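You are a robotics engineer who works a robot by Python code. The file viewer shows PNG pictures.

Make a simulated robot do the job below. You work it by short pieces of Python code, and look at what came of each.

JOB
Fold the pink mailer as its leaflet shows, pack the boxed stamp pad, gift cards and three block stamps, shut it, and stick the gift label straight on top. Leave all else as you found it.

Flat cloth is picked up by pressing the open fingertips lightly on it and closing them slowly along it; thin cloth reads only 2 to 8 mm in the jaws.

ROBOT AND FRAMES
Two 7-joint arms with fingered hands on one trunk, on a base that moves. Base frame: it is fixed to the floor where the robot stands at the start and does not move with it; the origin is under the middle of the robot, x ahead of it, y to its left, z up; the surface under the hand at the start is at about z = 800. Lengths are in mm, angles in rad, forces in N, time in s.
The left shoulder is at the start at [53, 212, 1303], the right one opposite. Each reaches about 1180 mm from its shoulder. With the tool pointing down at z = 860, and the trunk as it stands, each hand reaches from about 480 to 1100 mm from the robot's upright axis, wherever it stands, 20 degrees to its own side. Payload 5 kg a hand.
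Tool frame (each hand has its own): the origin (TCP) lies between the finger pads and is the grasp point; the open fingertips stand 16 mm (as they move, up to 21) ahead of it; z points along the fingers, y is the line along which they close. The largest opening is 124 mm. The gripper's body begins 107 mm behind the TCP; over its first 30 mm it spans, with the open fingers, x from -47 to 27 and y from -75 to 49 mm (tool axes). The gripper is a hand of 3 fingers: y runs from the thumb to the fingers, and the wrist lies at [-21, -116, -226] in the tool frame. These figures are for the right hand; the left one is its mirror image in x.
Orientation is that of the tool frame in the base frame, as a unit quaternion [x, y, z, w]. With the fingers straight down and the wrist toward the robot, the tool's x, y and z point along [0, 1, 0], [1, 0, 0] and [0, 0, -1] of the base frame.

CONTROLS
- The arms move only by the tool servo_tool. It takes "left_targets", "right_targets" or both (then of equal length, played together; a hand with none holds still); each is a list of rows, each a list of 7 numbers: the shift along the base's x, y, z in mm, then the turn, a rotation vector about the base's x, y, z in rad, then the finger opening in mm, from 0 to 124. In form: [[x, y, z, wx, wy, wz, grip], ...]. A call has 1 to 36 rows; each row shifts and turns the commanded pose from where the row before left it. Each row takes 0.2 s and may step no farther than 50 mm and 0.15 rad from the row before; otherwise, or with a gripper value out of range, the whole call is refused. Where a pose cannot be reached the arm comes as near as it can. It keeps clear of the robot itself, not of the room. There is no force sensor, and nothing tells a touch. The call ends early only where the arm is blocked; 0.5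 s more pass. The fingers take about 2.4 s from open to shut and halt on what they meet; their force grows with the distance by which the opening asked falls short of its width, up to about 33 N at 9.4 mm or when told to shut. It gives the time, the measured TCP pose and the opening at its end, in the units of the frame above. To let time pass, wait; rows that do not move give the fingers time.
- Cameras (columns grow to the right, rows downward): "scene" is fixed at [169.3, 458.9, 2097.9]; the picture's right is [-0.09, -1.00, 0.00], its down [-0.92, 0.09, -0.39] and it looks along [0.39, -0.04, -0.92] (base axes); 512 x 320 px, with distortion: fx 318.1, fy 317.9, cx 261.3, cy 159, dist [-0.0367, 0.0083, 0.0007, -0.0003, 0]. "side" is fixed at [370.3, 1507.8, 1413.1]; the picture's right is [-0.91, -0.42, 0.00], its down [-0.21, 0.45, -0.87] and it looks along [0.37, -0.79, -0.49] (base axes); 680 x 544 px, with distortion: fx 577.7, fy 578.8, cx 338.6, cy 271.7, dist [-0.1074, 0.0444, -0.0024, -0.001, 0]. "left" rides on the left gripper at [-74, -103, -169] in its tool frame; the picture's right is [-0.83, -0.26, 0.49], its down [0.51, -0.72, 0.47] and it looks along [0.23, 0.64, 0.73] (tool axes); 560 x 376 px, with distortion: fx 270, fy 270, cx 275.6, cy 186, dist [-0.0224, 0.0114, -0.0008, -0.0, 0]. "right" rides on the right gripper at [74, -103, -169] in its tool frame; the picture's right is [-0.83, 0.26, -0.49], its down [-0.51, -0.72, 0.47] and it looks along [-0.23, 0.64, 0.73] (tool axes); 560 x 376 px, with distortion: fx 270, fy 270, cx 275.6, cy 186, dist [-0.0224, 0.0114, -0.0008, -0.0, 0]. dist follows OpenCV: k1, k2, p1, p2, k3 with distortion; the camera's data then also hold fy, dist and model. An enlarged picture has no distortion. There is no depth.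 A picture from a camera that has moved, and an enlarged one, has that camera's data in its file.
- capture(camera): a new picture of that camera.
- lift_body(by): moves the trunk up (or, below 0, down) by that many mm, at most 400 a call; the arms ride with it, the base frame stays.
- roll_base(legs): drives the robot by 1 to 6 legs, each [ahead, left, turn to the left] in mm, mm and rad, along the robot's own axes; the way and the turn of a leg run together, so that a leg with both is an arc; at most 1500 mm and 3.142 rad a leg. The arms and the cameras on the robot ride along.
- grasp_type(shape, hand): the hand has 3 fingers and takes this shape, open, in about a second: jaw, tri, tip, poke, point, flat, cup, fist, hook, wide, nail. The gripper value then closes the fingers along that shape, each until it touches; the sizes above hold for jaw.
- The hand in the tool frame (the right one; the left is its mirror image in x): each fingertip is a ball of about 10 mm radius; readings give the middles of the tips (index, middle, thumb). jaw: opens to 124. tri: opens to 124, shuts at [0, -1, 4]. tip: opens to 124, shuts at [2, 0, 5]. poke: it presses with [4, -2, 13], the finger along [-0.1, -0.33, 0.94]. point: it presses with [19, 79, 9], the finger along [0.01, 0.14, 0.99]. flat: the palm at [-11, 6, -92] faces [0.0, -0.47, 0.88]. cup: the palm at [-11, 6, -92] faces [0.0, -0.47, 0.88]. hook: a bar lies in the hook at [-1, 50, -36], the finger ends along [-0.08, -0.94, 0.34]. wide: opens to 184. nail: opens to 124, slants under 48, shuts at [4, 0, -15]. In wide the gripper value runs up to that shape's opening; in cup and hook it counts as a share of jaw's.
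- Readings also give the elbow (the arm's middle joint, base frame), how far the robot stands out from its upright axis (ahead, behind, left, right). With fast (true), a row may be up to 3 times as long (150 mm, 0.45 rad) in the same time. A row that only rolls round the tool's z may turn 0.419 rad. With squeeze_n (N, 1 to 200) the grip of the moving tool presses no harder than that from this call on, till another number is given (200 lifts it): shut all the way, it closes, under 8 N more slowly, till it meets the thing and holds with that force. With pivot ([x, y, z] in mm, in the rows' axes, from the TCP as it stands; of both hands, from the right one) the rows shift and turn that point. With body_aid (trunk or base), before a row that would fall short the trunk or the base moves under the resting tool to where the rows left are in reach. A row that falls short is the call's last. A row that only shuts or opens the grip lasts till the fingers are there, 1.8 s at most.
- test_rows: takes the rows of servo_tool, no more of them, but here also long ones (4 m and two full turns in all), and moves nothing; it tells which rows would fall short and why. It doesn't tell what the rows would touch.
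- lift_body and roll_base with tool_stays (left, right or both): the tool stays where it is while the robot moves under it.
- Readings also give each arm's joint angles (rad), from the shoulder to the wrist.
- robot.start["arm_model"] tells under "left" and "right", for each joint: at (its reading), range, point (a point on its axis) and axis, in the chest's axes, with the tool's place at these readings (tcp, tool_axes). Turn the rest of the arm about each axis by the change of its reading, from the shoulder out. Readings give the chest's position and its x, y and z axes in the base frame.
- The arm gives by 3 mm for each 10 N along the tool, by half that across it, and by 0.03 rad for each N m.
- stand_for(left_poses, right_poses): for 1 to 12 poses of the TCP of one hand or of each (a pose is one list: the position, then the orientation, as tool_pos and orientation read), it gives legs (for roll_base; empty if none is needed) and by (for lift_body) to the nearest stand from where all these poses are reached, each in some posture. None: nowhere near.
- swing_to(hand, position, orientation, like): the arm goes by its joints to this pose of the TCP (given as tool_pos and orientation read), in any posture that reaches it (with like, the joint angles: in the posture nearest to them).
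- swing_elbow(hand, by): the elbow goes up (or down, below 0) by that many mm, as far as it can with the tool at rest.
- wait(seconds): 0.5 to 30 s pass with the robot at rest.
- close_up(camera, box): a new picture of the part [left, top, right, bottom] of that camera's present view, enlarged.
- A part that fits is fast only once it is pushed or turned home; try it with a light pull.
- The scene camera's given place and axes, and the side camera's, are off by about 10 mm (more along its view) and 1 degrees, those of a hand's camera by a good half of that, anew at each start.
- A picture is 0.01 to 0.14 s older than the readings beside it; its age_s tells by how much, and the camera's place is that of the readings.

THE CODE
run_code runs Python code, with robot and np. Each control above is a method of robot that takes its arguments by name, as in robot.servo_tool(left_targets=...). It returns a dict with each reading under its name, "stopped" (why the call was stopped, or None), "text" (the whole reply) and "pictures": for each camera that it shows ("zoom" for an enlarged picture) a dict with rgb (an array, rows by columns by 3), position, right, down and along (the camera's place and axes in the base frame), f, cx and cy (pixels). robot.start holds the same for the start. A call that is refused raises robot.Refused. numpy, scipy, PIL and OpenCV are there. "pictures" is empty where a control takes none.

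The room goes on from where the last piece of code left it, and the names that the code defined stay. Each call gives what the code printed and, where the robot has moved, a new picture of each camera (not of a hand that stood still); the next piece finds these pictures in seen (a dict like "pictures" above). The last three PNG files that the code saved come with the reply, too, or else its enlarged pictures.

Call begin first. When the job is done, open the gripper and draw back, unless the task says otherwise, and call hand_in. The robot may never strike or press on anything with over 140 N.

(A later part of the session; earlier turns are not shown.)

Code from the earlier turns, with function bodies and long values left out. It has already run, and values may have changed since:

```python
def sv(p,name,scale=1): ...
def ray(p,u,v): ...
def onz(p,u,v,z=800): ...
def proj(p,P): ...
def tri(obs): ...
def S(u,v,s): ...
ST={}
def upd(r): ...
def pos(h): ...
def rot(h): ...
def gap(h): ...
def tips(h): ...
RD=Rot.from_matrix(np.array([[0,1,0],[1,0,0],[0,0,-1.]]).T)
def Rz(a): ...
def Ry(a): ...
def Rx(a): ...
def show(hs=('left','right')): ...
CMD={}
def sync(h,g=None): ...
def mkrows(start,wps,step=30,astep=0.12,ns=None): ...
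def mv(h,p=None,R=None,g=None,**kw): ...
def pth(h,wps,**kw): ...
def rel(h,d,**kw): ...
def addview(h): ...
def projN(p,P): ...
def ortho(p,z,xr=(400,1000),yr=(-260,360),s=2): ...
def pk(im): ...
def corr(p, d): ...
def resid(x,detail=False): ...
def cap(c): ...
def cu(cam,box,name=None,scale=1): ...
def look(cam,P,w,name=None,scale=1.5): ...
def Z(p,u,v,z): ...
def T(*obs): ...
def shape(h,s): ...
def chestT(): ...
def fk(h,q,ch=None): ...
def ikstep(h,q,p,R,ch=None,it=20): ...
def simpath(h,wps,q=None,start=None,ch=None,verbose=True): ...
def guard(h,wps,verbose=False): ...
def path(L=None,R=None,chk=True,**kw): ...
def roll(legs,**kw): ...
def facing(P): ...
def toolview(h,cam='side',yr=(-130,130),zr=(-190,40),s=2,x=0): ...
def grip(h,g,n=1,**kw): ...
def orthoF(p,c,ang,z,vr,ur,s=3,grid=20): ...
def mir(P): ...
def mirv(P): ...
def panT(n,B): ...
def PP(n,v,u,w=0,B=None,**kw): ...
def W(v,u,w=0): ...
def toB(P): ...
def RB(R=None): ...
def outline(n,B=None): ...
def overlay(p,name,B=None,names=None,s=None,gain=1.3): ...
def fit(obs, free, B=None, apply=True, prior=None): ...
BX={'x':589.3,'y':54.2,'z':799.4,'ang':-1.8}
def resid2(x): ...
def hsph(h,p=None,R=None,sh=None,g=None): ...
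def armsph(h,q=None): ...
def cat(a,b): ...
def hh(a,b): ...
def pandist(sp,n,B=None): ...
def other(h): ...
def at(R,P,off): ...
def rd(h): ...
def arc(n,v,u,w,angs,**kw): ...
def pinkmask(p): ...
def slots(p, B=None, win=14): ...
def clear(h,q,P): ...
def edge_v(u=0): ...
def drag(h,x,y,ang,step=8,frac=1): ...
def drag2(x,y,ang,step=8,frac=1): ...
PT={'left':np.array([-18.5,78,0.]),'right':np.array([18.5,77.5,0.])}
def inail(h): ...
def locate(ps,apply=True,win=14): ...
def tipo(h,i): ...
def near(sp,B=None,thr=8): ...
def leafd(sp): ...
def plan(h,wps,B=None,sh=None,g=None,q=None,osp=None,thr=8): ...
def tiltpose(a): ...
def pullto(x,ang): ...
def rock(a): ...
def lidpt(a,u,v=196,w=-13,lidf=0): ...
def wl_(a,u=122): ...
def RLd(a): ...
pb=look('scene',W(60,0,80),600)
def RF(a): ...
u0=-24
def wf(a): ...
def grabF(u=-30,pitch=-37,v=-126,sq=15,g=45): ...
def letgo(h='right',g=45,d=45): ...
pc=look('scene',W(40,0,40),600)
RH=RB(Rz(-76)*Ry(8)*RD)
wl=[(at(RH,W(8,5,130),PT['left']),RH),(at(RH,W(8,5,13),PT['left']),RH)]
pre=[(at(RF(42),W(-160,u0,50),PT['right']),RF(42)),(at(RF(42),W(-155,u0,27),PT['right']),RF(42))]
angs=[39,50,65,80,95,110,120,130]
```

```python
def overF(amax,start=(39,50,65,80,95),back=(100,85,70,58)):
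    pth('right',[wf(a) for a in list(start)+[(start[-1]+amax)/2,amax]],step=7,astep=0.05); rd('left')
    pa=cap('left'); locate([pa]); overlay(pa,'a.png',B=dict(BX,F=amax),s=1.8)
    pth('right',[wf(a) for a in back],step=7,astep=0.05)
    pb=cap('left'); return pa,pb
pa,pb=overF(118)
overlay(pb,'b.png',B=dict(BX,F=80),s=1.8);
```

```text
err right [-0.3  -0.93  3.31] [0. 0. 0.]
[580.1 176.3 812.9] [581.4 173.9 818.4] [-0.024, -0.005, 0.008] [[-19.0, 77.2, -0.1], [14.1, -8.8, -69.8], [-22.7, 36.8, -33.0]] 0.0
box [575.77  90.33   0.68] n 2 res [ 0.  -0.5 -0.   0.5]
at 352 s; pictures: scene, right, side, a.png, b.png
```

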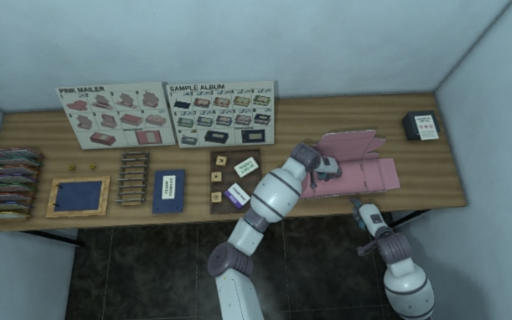

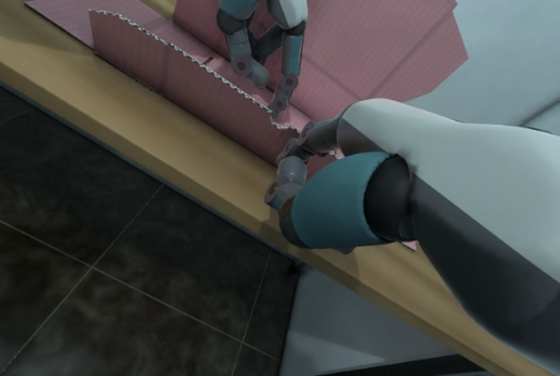

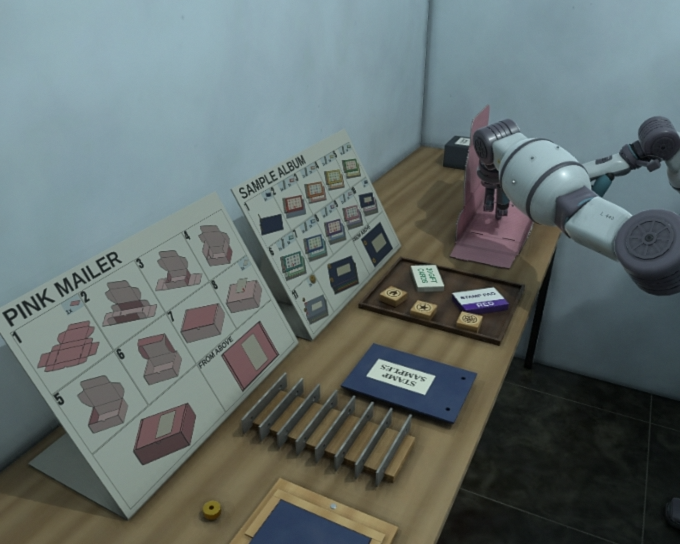

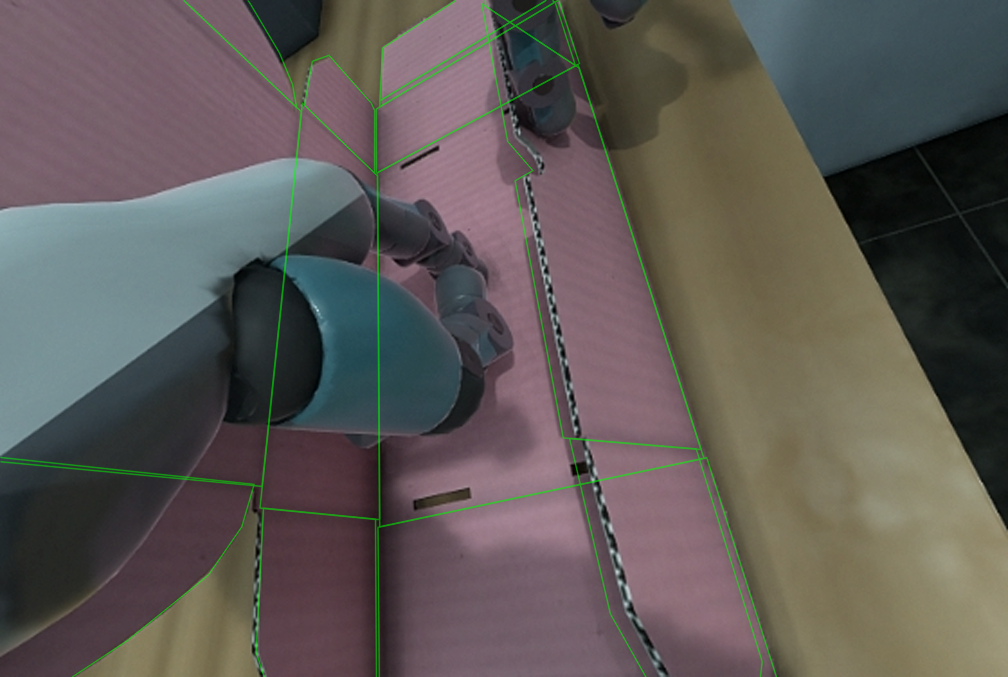

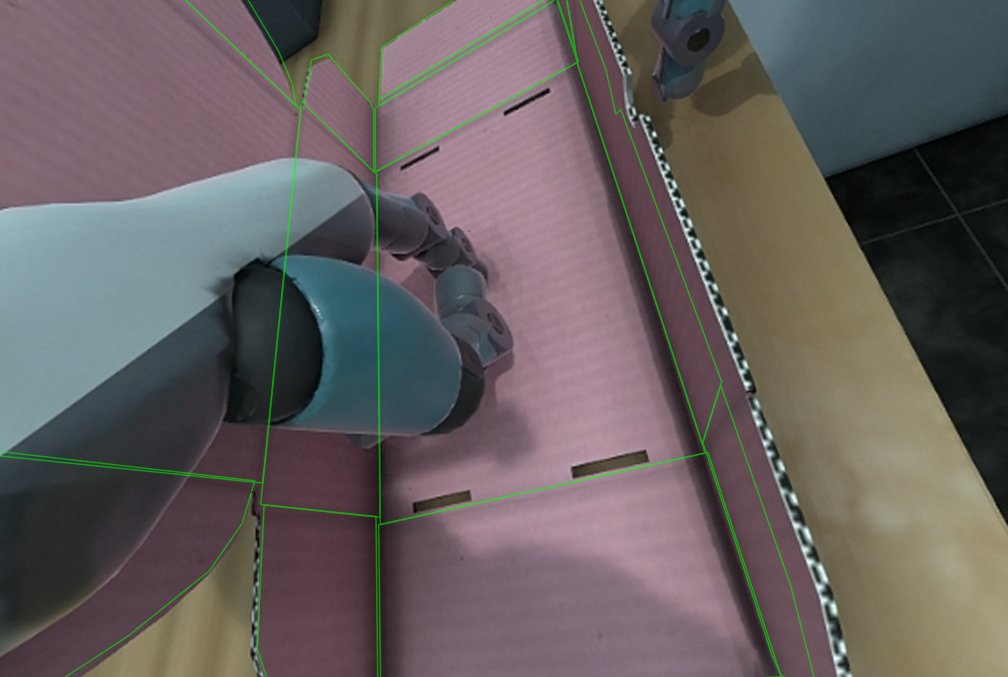

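```python
fit([(pa,575,436,'F',-142,112.7),(pa,527,177,'F',-142,11)],['F'],apply=False)
fit([(pb,747,392,'F',-142,112.7),(pb,642,119,'F',-142,11)],['F'],apply=False)
pa,pb=overF(132,start=(70,85,100,115),back=(115,100,85,70))
overlay(pb,'b.png',B=dict(BX,F=89),s=1.8);
```

```text
{'F': 114.1} res [-0.3 -1.  -2.  -1.9]
{'F': 75.2} res [-0.5 -4.3 -2.  -5.9]
[580.1 176.3 812.9] [581.3 174.2 820.7] [-0.024, -0.002, 0.006] [[-18.5, 77.1, -0.5], [14.1, -8.8, -69.8], [-22.7, 36.8, -33.0]] 0.0
box [575.87  92.38   0.42] n 2 res [ 0.  -0.8 -0.   0.8]
at 358 s; pictures: scene, right, left, side, a.png, b.png
```

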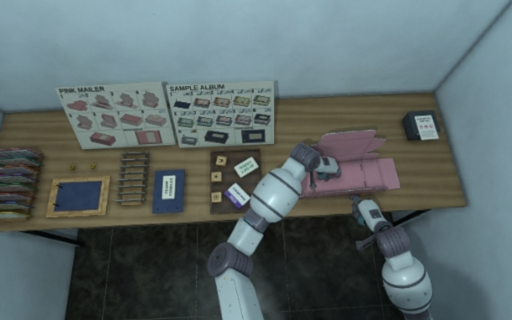

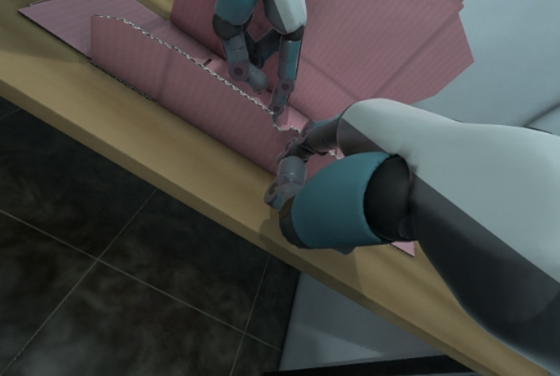

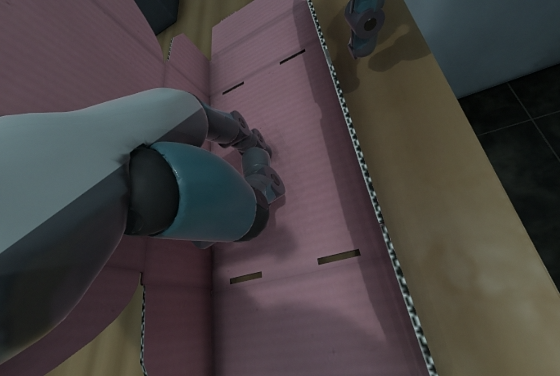

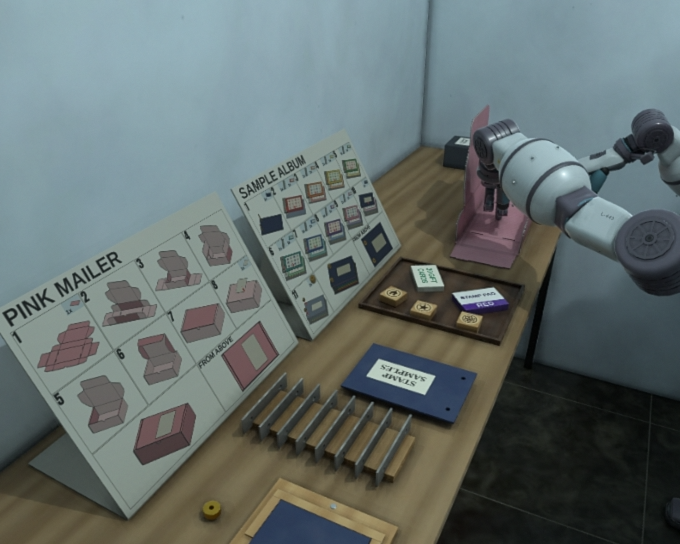

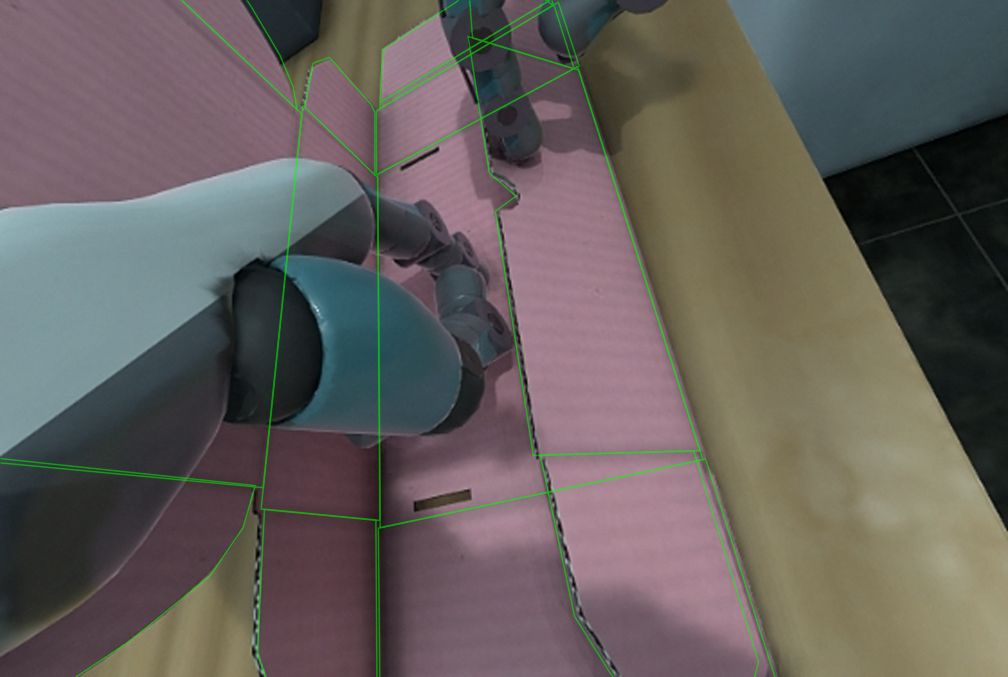

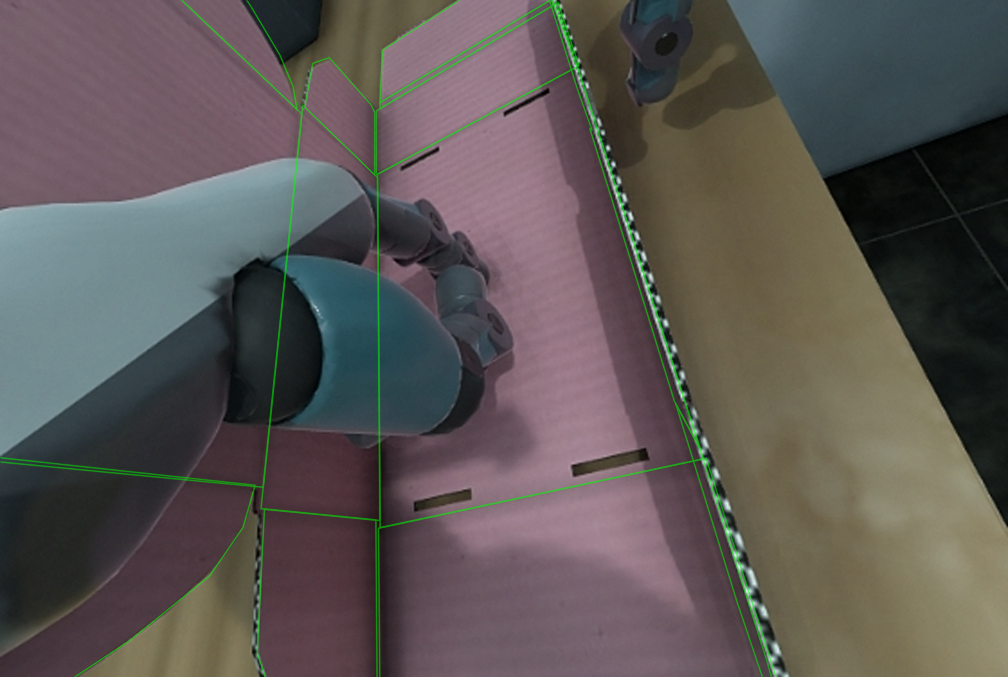

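```python
BX.update(F=88,B=89.5,lid=0,fL=7,x=575,y=91.5,ang=0.4)
def we(h,n,a,R,r=50,z=38,w=-12):
    sv_=1 if n[1]=='B' else -1; su=1 if n[2]=='L' else -1
    return (at(R,PP(n,sv_*(74+z),su*(112.7+r),w,**{n:a}),PT[h]),R)
angs=[-12,0,20,40,60,80,100,115,130]
def REb(a): return RB(Rz(np.interp(a,[0,130],[60,45]))*Ry(12)*RD)
wb=[we('right','eBR',a,REb(a)) for a in angs]
pre=[(at(RB(Rz(20)*Ry(5)*RD),W(-110,-200,100),PT['right']),RB(Rz(20)*Ry(5)*RD)),(at(REb(0),W(30,-225,60),PT['right']),REb(0)),(at(REb(0),W(100,-215,45),PT['right']),REb(0))]
q=plan('right',pre+wb,B=[BX]*3+[dict(BX,eBR=max(a,0)) for a in angs])
def REf(a): return RB(Rz(np.interp(a,[0,130],[20,35]))*Ry(15)*RD)
wfr=[we('right','eFR',a,REf(a)) for a in angs]
q=plan('right',wfr,B=[dict(BX,eBR=90,eFR=max(a,0)) for a in angs],q=q)
```

```text
0 [ 400. -154.  909.] q [ 2.1  0.8 -1.6 -0.1]  wall 56   {}
1 [ 585. -208.  878.] q [ 1.4  1.1 -1.6 -0.9]     {}
2 [ 655. -198.  863.] q [ 1.1  1.  -1.6 -1. ]     {}
3 [ 651. -142.  856.] q [ 1.2  1.  -1.6 -0.9]     {'eBR': (5.7, 'index1')}
4 [ 641. -146.  856.] q [ 1.2  1.  -1.6 -0.9]     {'eBR': (-4.4, 'index1'), 'fR': (6.4, 'index0')}
5 [ 620. -146.  856.] q [ 1.3  1.  -1.6 -0.9]     {'eBR': (-2.9, 'index1')}
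6 [ 600. -140.  856.] q [ 1.4  1.  -1.6 -0.8]     {'eBR': (-1.1, 'index1')}
7 [ 583. -128.  856.] q [ 1.5  1.  -1.6 -0.7]     {'eBR': (0.7, 'index2')}
8 [ 570. -112.  857.] q [ 1.5  1.  -1.6 -0.6]     {'eBR': (0.8, 'index2')}
9 [563. -93. 857.] q [ 1.6  0.9 -1.6 -0.6]     {'eBR': (0.9, 'index2')}
10 [562. -79. 857.] q [ 1.6  0.9 -1.6 -0.5]     {'eBR': (1.0, 'index2')}
11 [564. -65. 857.] q [ 1.6  0.9 -1.6 -0.5]     {'eBR': (1.0, 'index2')}
0 [ 415. -112.  859.] q [ 2.   0.8 -1.6  0. ]  wall 60   {}
1 [ 425. -115.  860.] q [ 2.   0.8 -1.6 -0. ]     {'eFR': (1.2, 'index2')}
2 [ 445. -119.  860.] q [ 2.   0.8 -1.6 -0.1]     {'eFR': (1.2, 'index2')}
3 [ 464. -116.  861.] q [ 1.9  0.8 -1.6 -0.1]     {'eFR': (1.2, 'index2')}
4 [ 480. -108.  861.] q [ 1.9  0.8 -1.6 -0.1]     {'eFR': (1.1, 'index2')}
5 [492. -95. 862.] q [ 1.8  0.8 -1.6 -0.2]     {'eFR': (0.9, 'index2')}
6 [498. -80. 862.] q [ 1.8  0.8 -1.6 -0.2]     {'eFR': (0.4, 'index1')}
7 [499. -68. 862.] q [ 1.8  0.8 -1.6 -0.2]     {'eFR': (-0.5, 'index1')}
8 [496. -57. 862.] q [ 1.8  0.8 -1.6 -0.2]     {'eFR': (-1.5, 'index1')}
at 358 s; pictures: none, as the robot has not moved
```

```python
mv('right',CMD['right'][0]+[-10,0,45]); pth('right',pre); print(pos('right')-CMD['right'][0])
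def sweep(h,n,Rf,angs,back,**kw):
    pth(h,[we(h,n,a,Rf(a),**kw) for a in angs],step=8,astep=0.06)
    p0=look('scene',W(0,0,40),420); overlay(p0,'a.png',B=dict(BX,**{n:angs[-1]}),s=2); p1_=cap(other(h))
    pth(h,[we(h,n,a,Rf(a),**kw) for a in back],step=8,astep=0.06)
    p=look('scene',W(0,0,40),420); BX[n]=angs[-1]-41; overlay(p,'b.png',s=2); p2_=cap(other(h)); overlay(p2_,'c.png',s=1.8)
    return p0,p,p1_,p2_
p0,pb,pl0,pl=sweep('right','eBR',REb,[-12,0,20,40,60,80,100,112,125],[105,85,62])
```

```text
err right [ 2.69 -2.35  1.5 ] [-0.    0.01 -0.  ]
[-0.04 -0.65  1.19]
  err right [ 2.23 -1.97  1.97] [-0. -0.  0.]
  err right [ 1.7  -1.58  1.15] [-0.01  0.    0.  ]
at 372 s; pictures: scene, right, side, a.png, b.png, c.png
```

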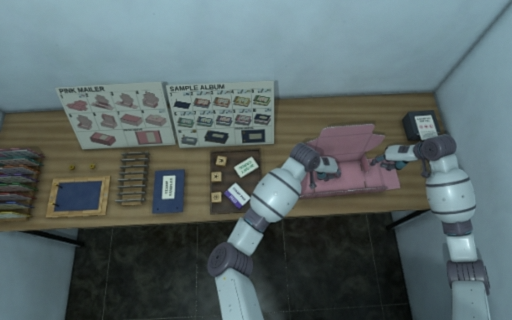

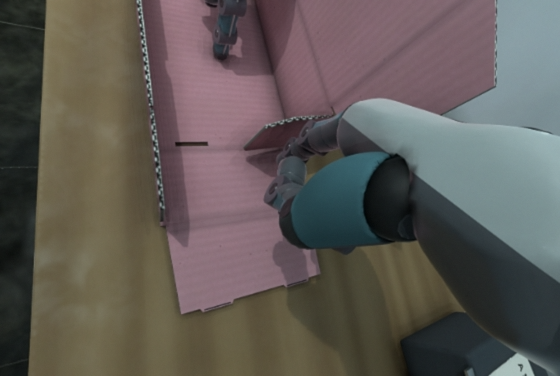

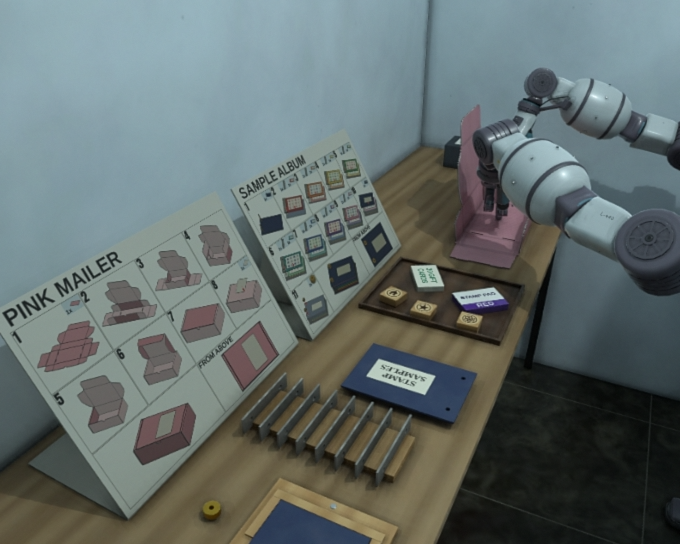

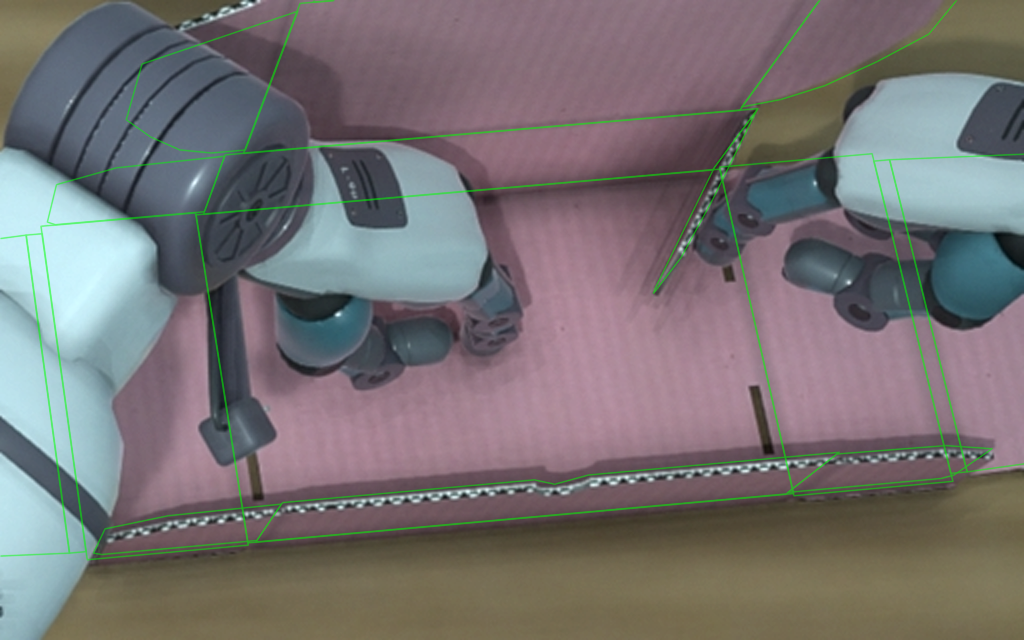

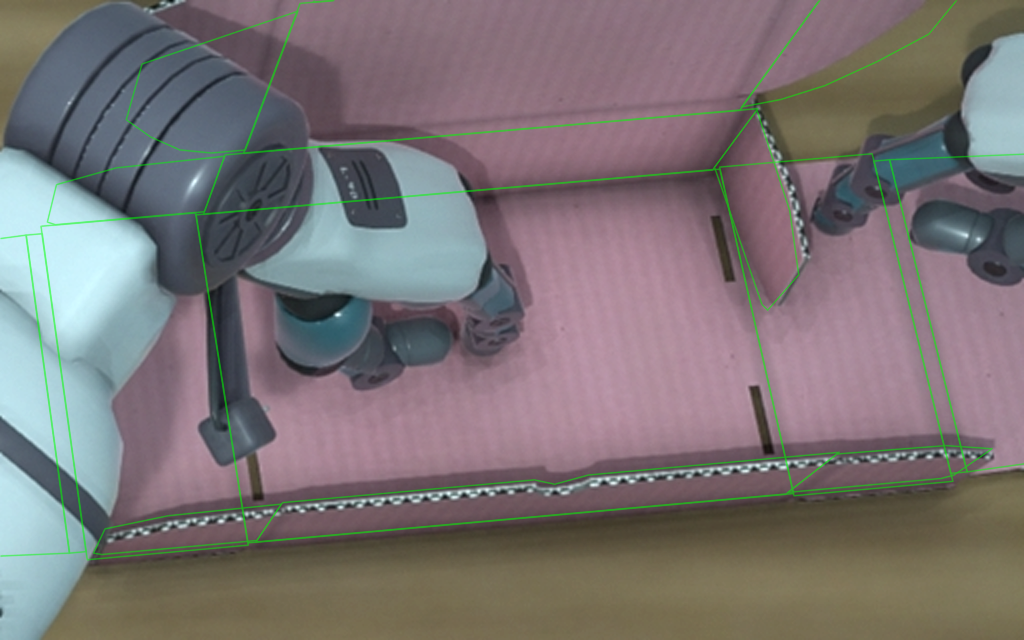

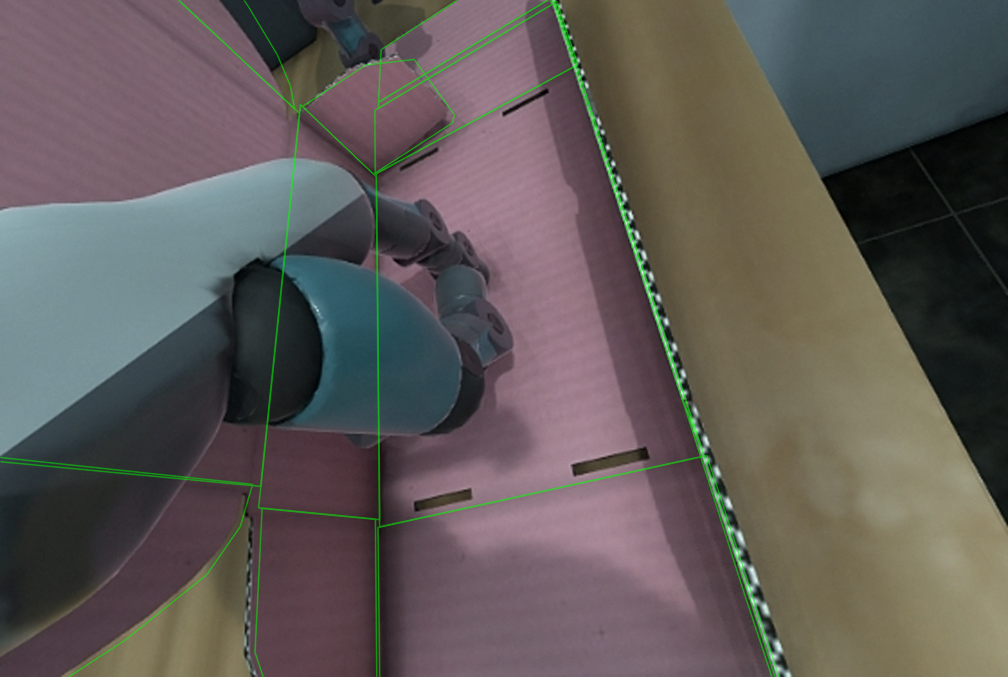

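```python
fit([(pb,806,255,'eBR',124,-182),(pb,780,303,'eBR',81,-182),(pb,755,100,'B',141,-112.7),(pl,410,57,'eBR',124,-182),(pl,447,112,'eBR',81,-182)],['B','eBR'])
pth('right',[we('right','eBR',a,REb(a)) for a in(80,100,115,125,135,115,95,75)],step=8,astep=0.06); BX['eBR']=91
pre=[(at(REf(0),W(0,-205,60),PT['right']),REb(75)),(at(REf(0),W(-60,-215,60),PT['right']),REf(0)),(at(REf(0),W(-102,-205,45),PT['right']),REf(0))]
plan('right',pre); pth('right',pre)
p0,pb,pl0,pl=sweep('right','eFR',REf,[-12,0,20,40,60,80,100,118,133],[110,90,68])
```

```text
{'B': 86.6, 'eBR': 81.7} res [-0.1  4.  -2.   0.7  0.3  0.4 -3.  -2.2  1.9 -2.7]
0 [ 513. -157.  882.] q [ 1.7  1.  -1.6 -0.7]     {}
1 [ 453. -167.  882.] q [ 1.9  0.8 -1.7 -0.1]  wall 58   {}
2 [ 411. -158.  867.] q [ 2.   0.8 -1.7 -0.1]  wall 54   {}
  err right [ 1.68 -2.16  2.34] [-0.  0.  0.]
at 387 s; pictures: scene, right, side, a.png, b.png, c.png
```

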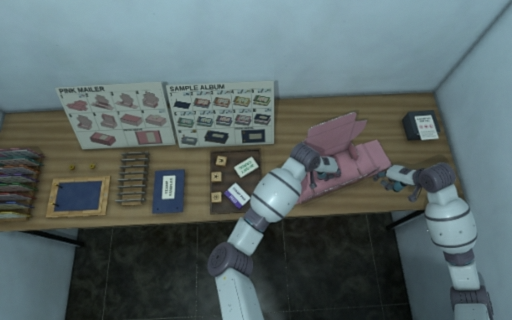

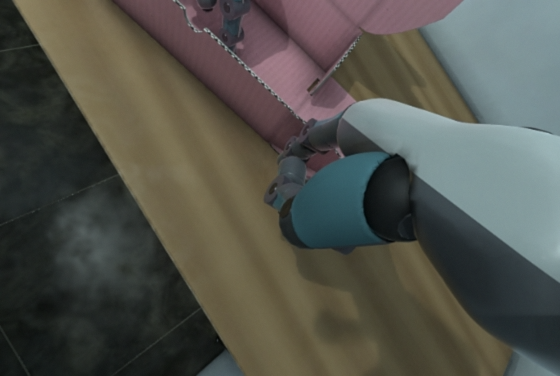

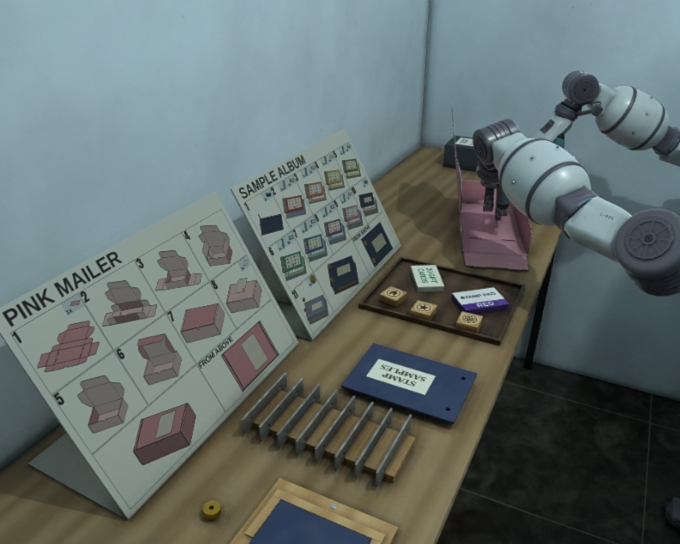

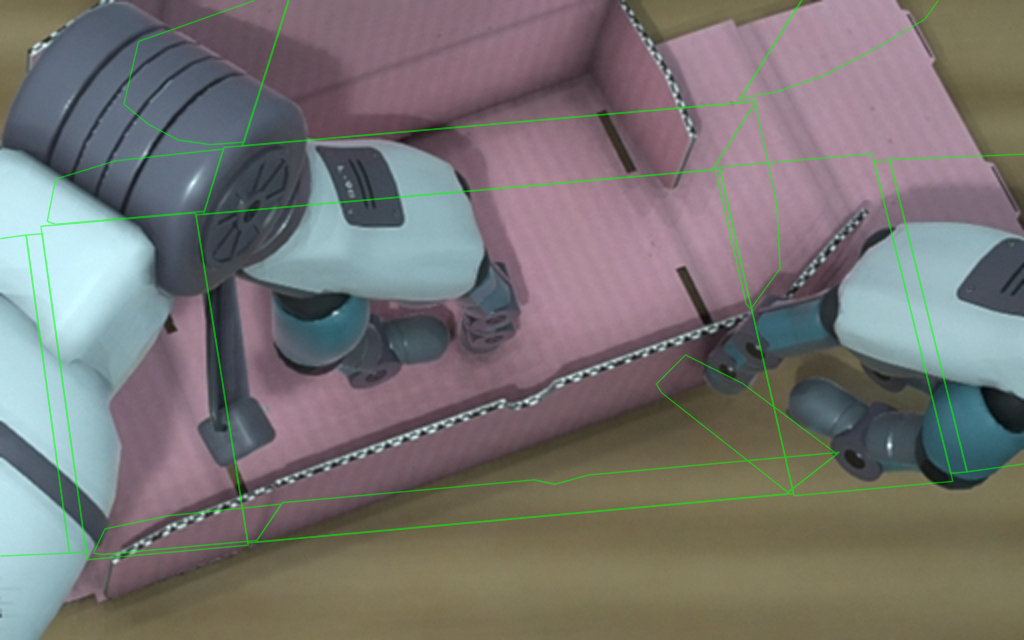

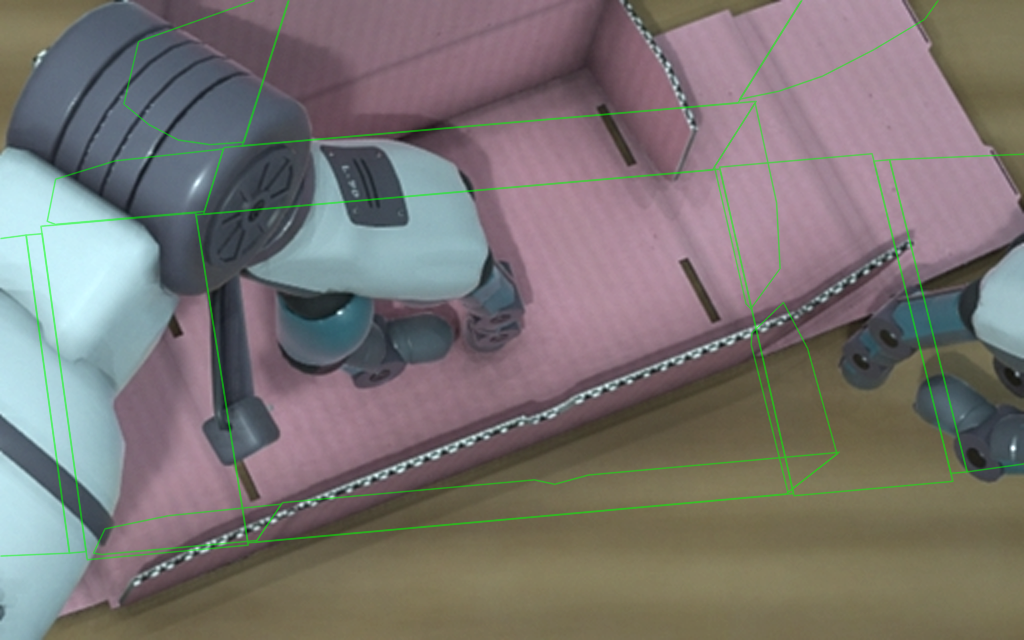

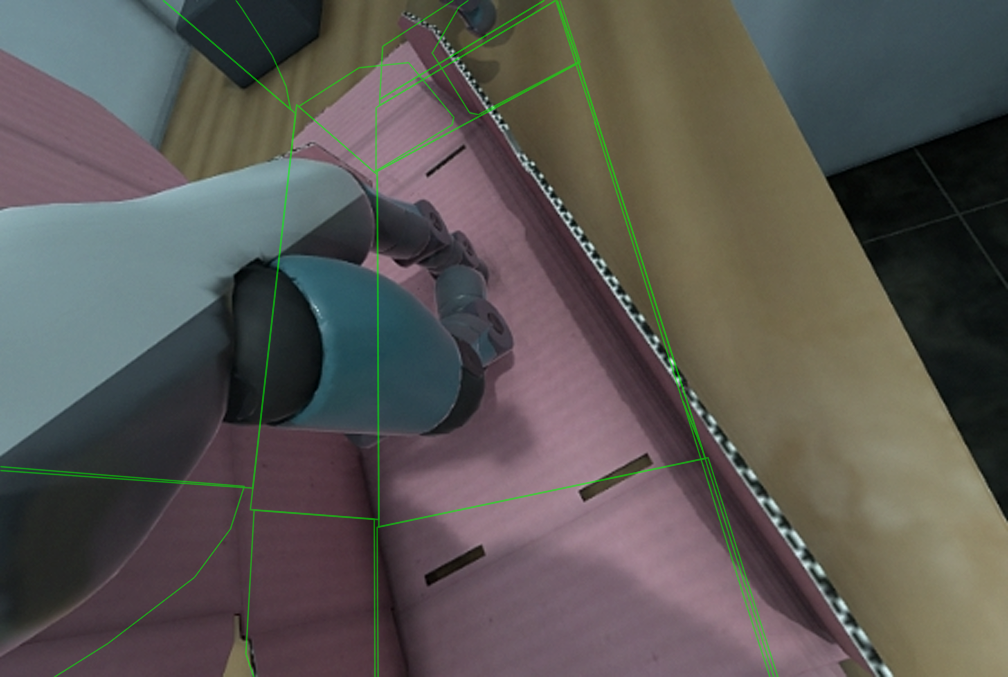

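```python
BX.update(eFR=12,ang=17)
fit([(pb,602,106,'base',54.5,-109),(pb,631,164,'base',24,-109),(pb,685,260,'base',-24,-109),(pb,715,320,'base',-54.5,-109),(pb,255,498,'base',-54.5,109),(pb,911,240,'eFR',-124,-182),(pb,135,581,'eFL',-124,182),(pb,696,127,'eBR',124,-182),(pb,677,176,'eBR',81,-182),(pb,531,403,'F',-142,11)],['x','y','ang','F','eFR','eBR'])
mv('right',CMD['right'][0]+[-25,-10,70]); sync('right'); shape('right','jaw'); grip('right',40)
def grabF(u=-60,v=-125,sq=20,g=40,pitch=0,h='right'):
    Rg=RB(Ry(pitch)*RD); G=PP('F',v,u,-1)-Rg.apply([0,0,4])
    w=[(G+Rg.apply([0,0,-55]),Rg,g),(G,Rg,g)]
    plan(h,w); pth(h,w); print(grip(h,0,squeeze_n=sq),ST[h+'_fingertips'])
grabF(u=-70)
rel('left',[0,0,8]); rd('left')
piv=tips('left')[0]; piv[2]=0
Rr=Rz(-BX['ang']); 
w=[(piv+Rz(-BX['ang']*f).apply(CMD['right'][0]-piv),Rz(-BX['ang']*f)*CMD['right'][1]) for f in(0.33,0.66,1)]
pth('right',w,step=5,astep=0.04)
c=piv+Rr.apply(np.array([BX['x'],BX['y'],0])-piv); BX.update(x=c[0],y=c[1],ang=0)
letgo(g=40,d=60)
pb=look('scene',W(0,0,40),420); locate([pb,cap('left'),cap('right')],win=25); overlay(pb,'b.png',s=2);
```

```text
{'x': 601.9, 'y': 111.6, 'ang': 17.1, 'F': 89.7, 'eFR': 8.2, 'eBR': 84.7} res [-2.2 -2.  -0.5 -1.5 -1.2 -1.9  0.5 -1.2  1.5  1.1  1.7 -1.3 -0.3 -2.   2.8  4.2  0.1  1.6 -2.4  2.9]
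right jaw 114.9 [[10.0, 70.7, 3.4], [-14.4, 68.0, 5.3], [1.5, -66.7, 3.7]]
0 [551.  23. 912.] q [ 2.   0.5 -1.5  0.1]     {}
1 [551.  23. 857.] q [ 1.9  0.5 -1.4  0.1]    hh (46, 'index2', 'index1') {}
0.2 [[9.0, 4.5, 5.0], [-14.1, 5.8, 5.0], [-0.2, -13.4, 2.0]]
  err left [-0.21 -1.62  2.04] [-0.01  0.   -0.  ]
[580.1 176.3 820.9] [579.9 174.7 822.9] [-0.007, 0.0, -0.001] [[-18.1, 74.9, 1.1], [14.1, -8.8, -69.8], [-22.7, 36.8, -33.0]] 119.0
box [599.22 110.93   1.57] n 4 res [ 0.6  3.4  0.1 -0.3 -0.2 -0.2 -0.4 -0.1]
at 403 s; pictures: scene, right, left, side, b.png
```

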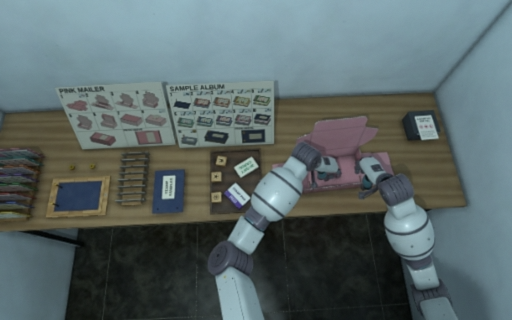

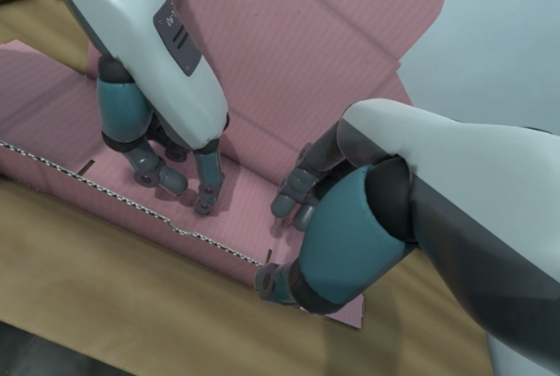

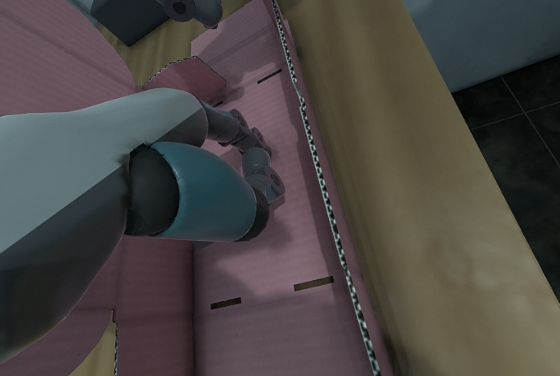

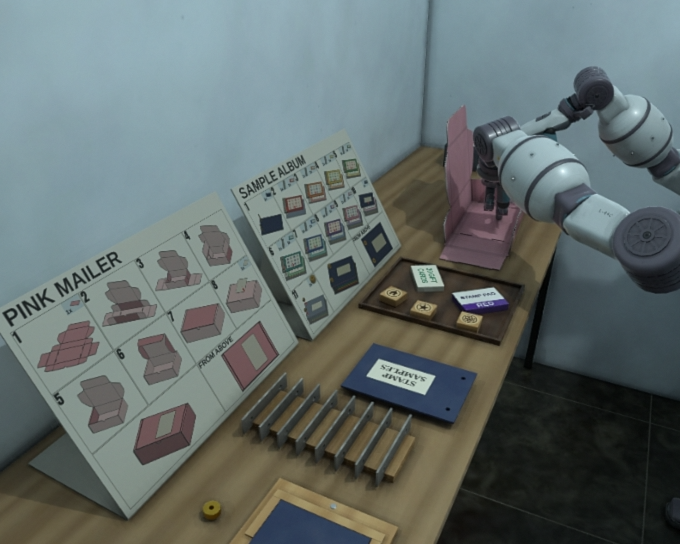

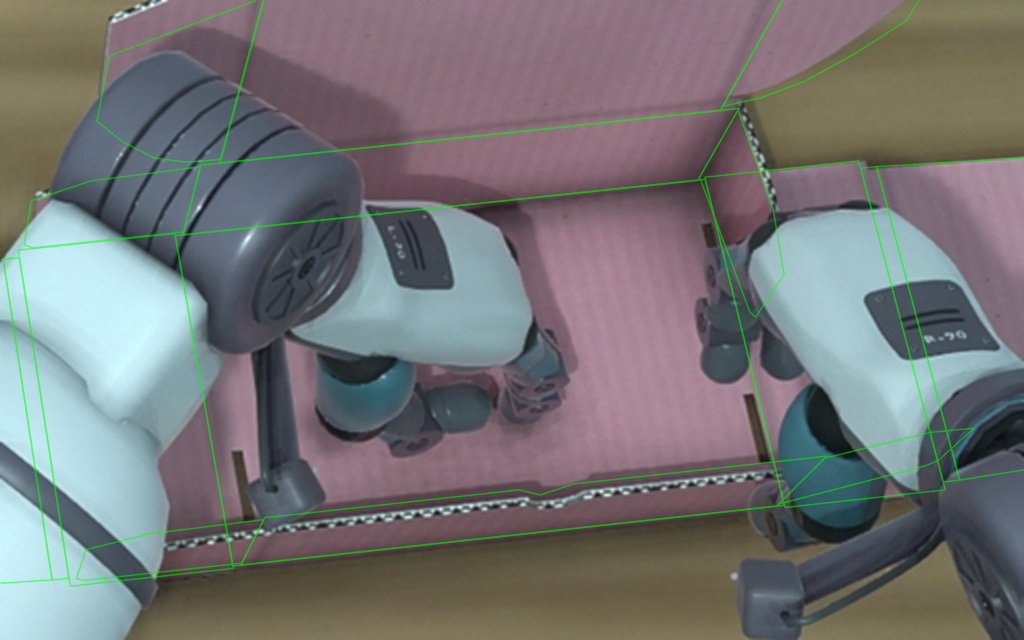

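```python
mv('right',at(REf(0),W(-110,-200,110),PT['right']),REf(0)); sync('right'); shape('right','point')
def holdw(h,v,u,yaw,g=110,depth=9,tilt=0.2,up=110,sh='jaw'):
    R=RB(Rz(yaw)*Ry(tilt)*RD)
    mv(h,W(v,u,up),R); sync(h)
    if ST[h+'_shape']!=sh: shape(h,sh)
    grip(h,g)
    w=[(W(v,u,24),R,g),(W(v,u,16.5-depth),R,g)]
    plan(h,w,thr=15); pth(h,w[:1]); pth(h,w[1:],step=4); rd(h)
rel('left',[0,0,100])
holdw('left',0,28,-68)
pb=look('scene',W(0,0,40),420); locate([pb,cap('left')])
pre=[(at(REf(0),W(-102,-180,45),PT['right']),REf(0))]
pth('right',pre)
pth('right',[we('right','eFR',a,REf(a),z=33) for a in(-12,0,20,40)],step=6,astep=0.06); rd('left')
pb=look('scene',W(0,0,40),420); locate([pb,cap('left')]); overlay(pb,'b.png',B=dict(BX,eFR=40),s=2);
```

```text
err right [-1.52  1.63  2.04] [-0. -0. -0.]
right point 0.2 [[18.8, 84.7, -2.7], [-14.4, -9.9, -62.6], [24.4, 49.9, -27.0]]
  err left [ 0.49 -2.22  2.14] [-0.  0. -0.]
  err left [ 0.34 -0.72  2.6 ] [ 0.    0.01 -0.  ]
left jaw 115.5 [[-8.1, 71.3, 2.6], [14.9, 67.9, 5.2], [-0.7, -68.8, 2.9]]
0 [598. 139. 826.] q [ 1.4  0.9 -1.2 -0.4]     {'base': (9.7, 'mid2'), 'table': (11.7, 'mid2')}
1 [598. 139. 810.] q [ 1.4  0.9 -1.2 -0.4]     {'base': (-6.8, 'mid2'), 'table': (-4.8, 'mid2')}
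  err left [ 1.54 -0.42  8.6 ] [-0.02 -0.02 -0.  ]
[598.5 138.9 809.5] [600.  138.5 818.1] [-0.016, -0.016, -0.004] [[-9.1, 64.6, 4.8], [14.7, 63.8, 3.8], [1.3, -65.2, 2.6]] 109.7
box [598.86 109.68   1.81] n 7 res [ 0.2  1.5  0.4  2.1  0.6  2.   0.  -0.4 -0.5 -0.5 -0.3 -1.  -0.5 -0.8]
[598.5 138.9 809.5] [599.5 138.6 818. ] [-0.012, -0.016, -0.007] [[-8.5, 62.6, 5.4], [16.0, 64.6, 4.5], [0.2, -64.0, 5.6]] 110.6
box [599.41 109.08   1.55] n 4 res [-0.9  1.2  0.6  1.4  0.4 -1.2 -0.3 -1.7]
at 418 s; pictures: scene, right, left, side, b.png
```

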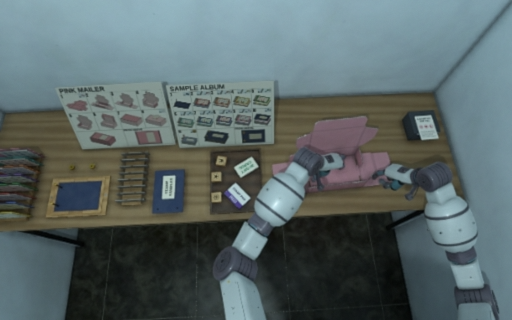

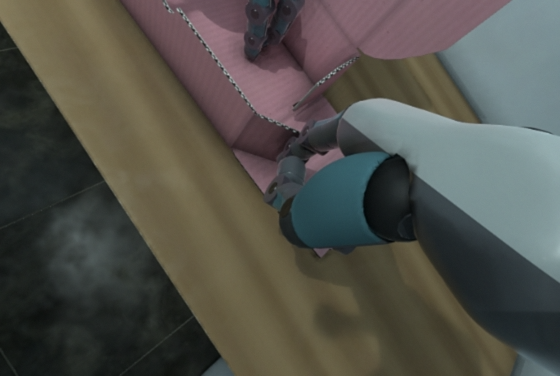

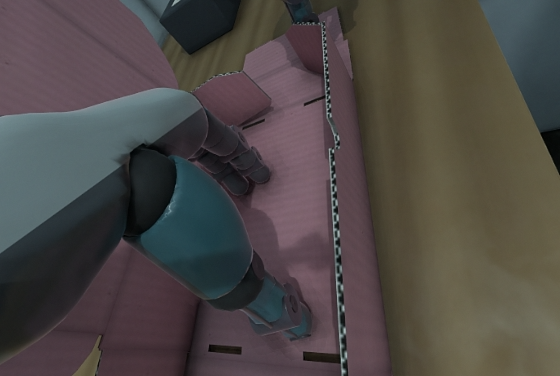

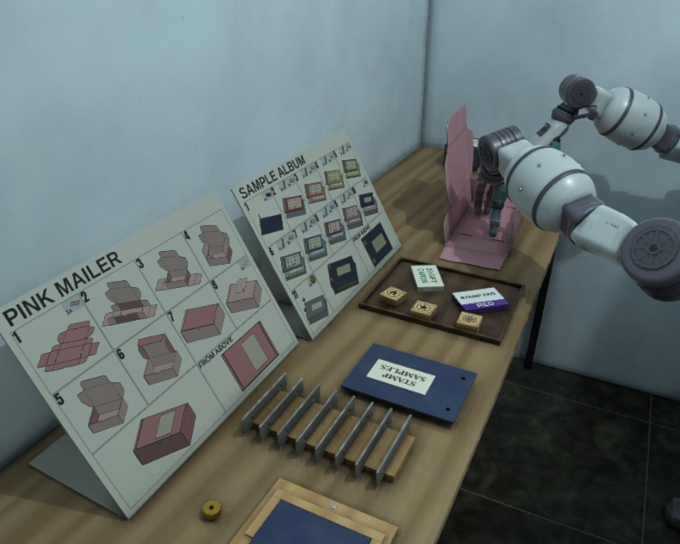

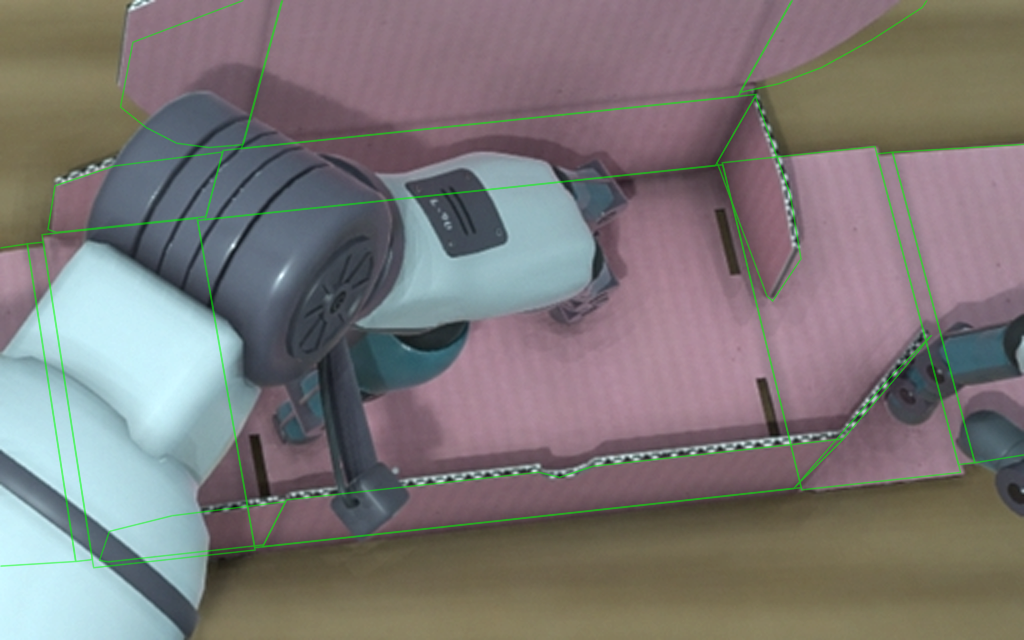

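```python
p0,pb,pl0,pl=sweep('right','eFR',REf,[60,80,100,120,137],[115,92,70],z=33)
pr=cap('right')
```

```text
err right [-0.51 -2.82 -1.4 ] [ 0. -0.  0.]
at 424 s; pictures: scene, right, side, a.png, b.png, c.png
```

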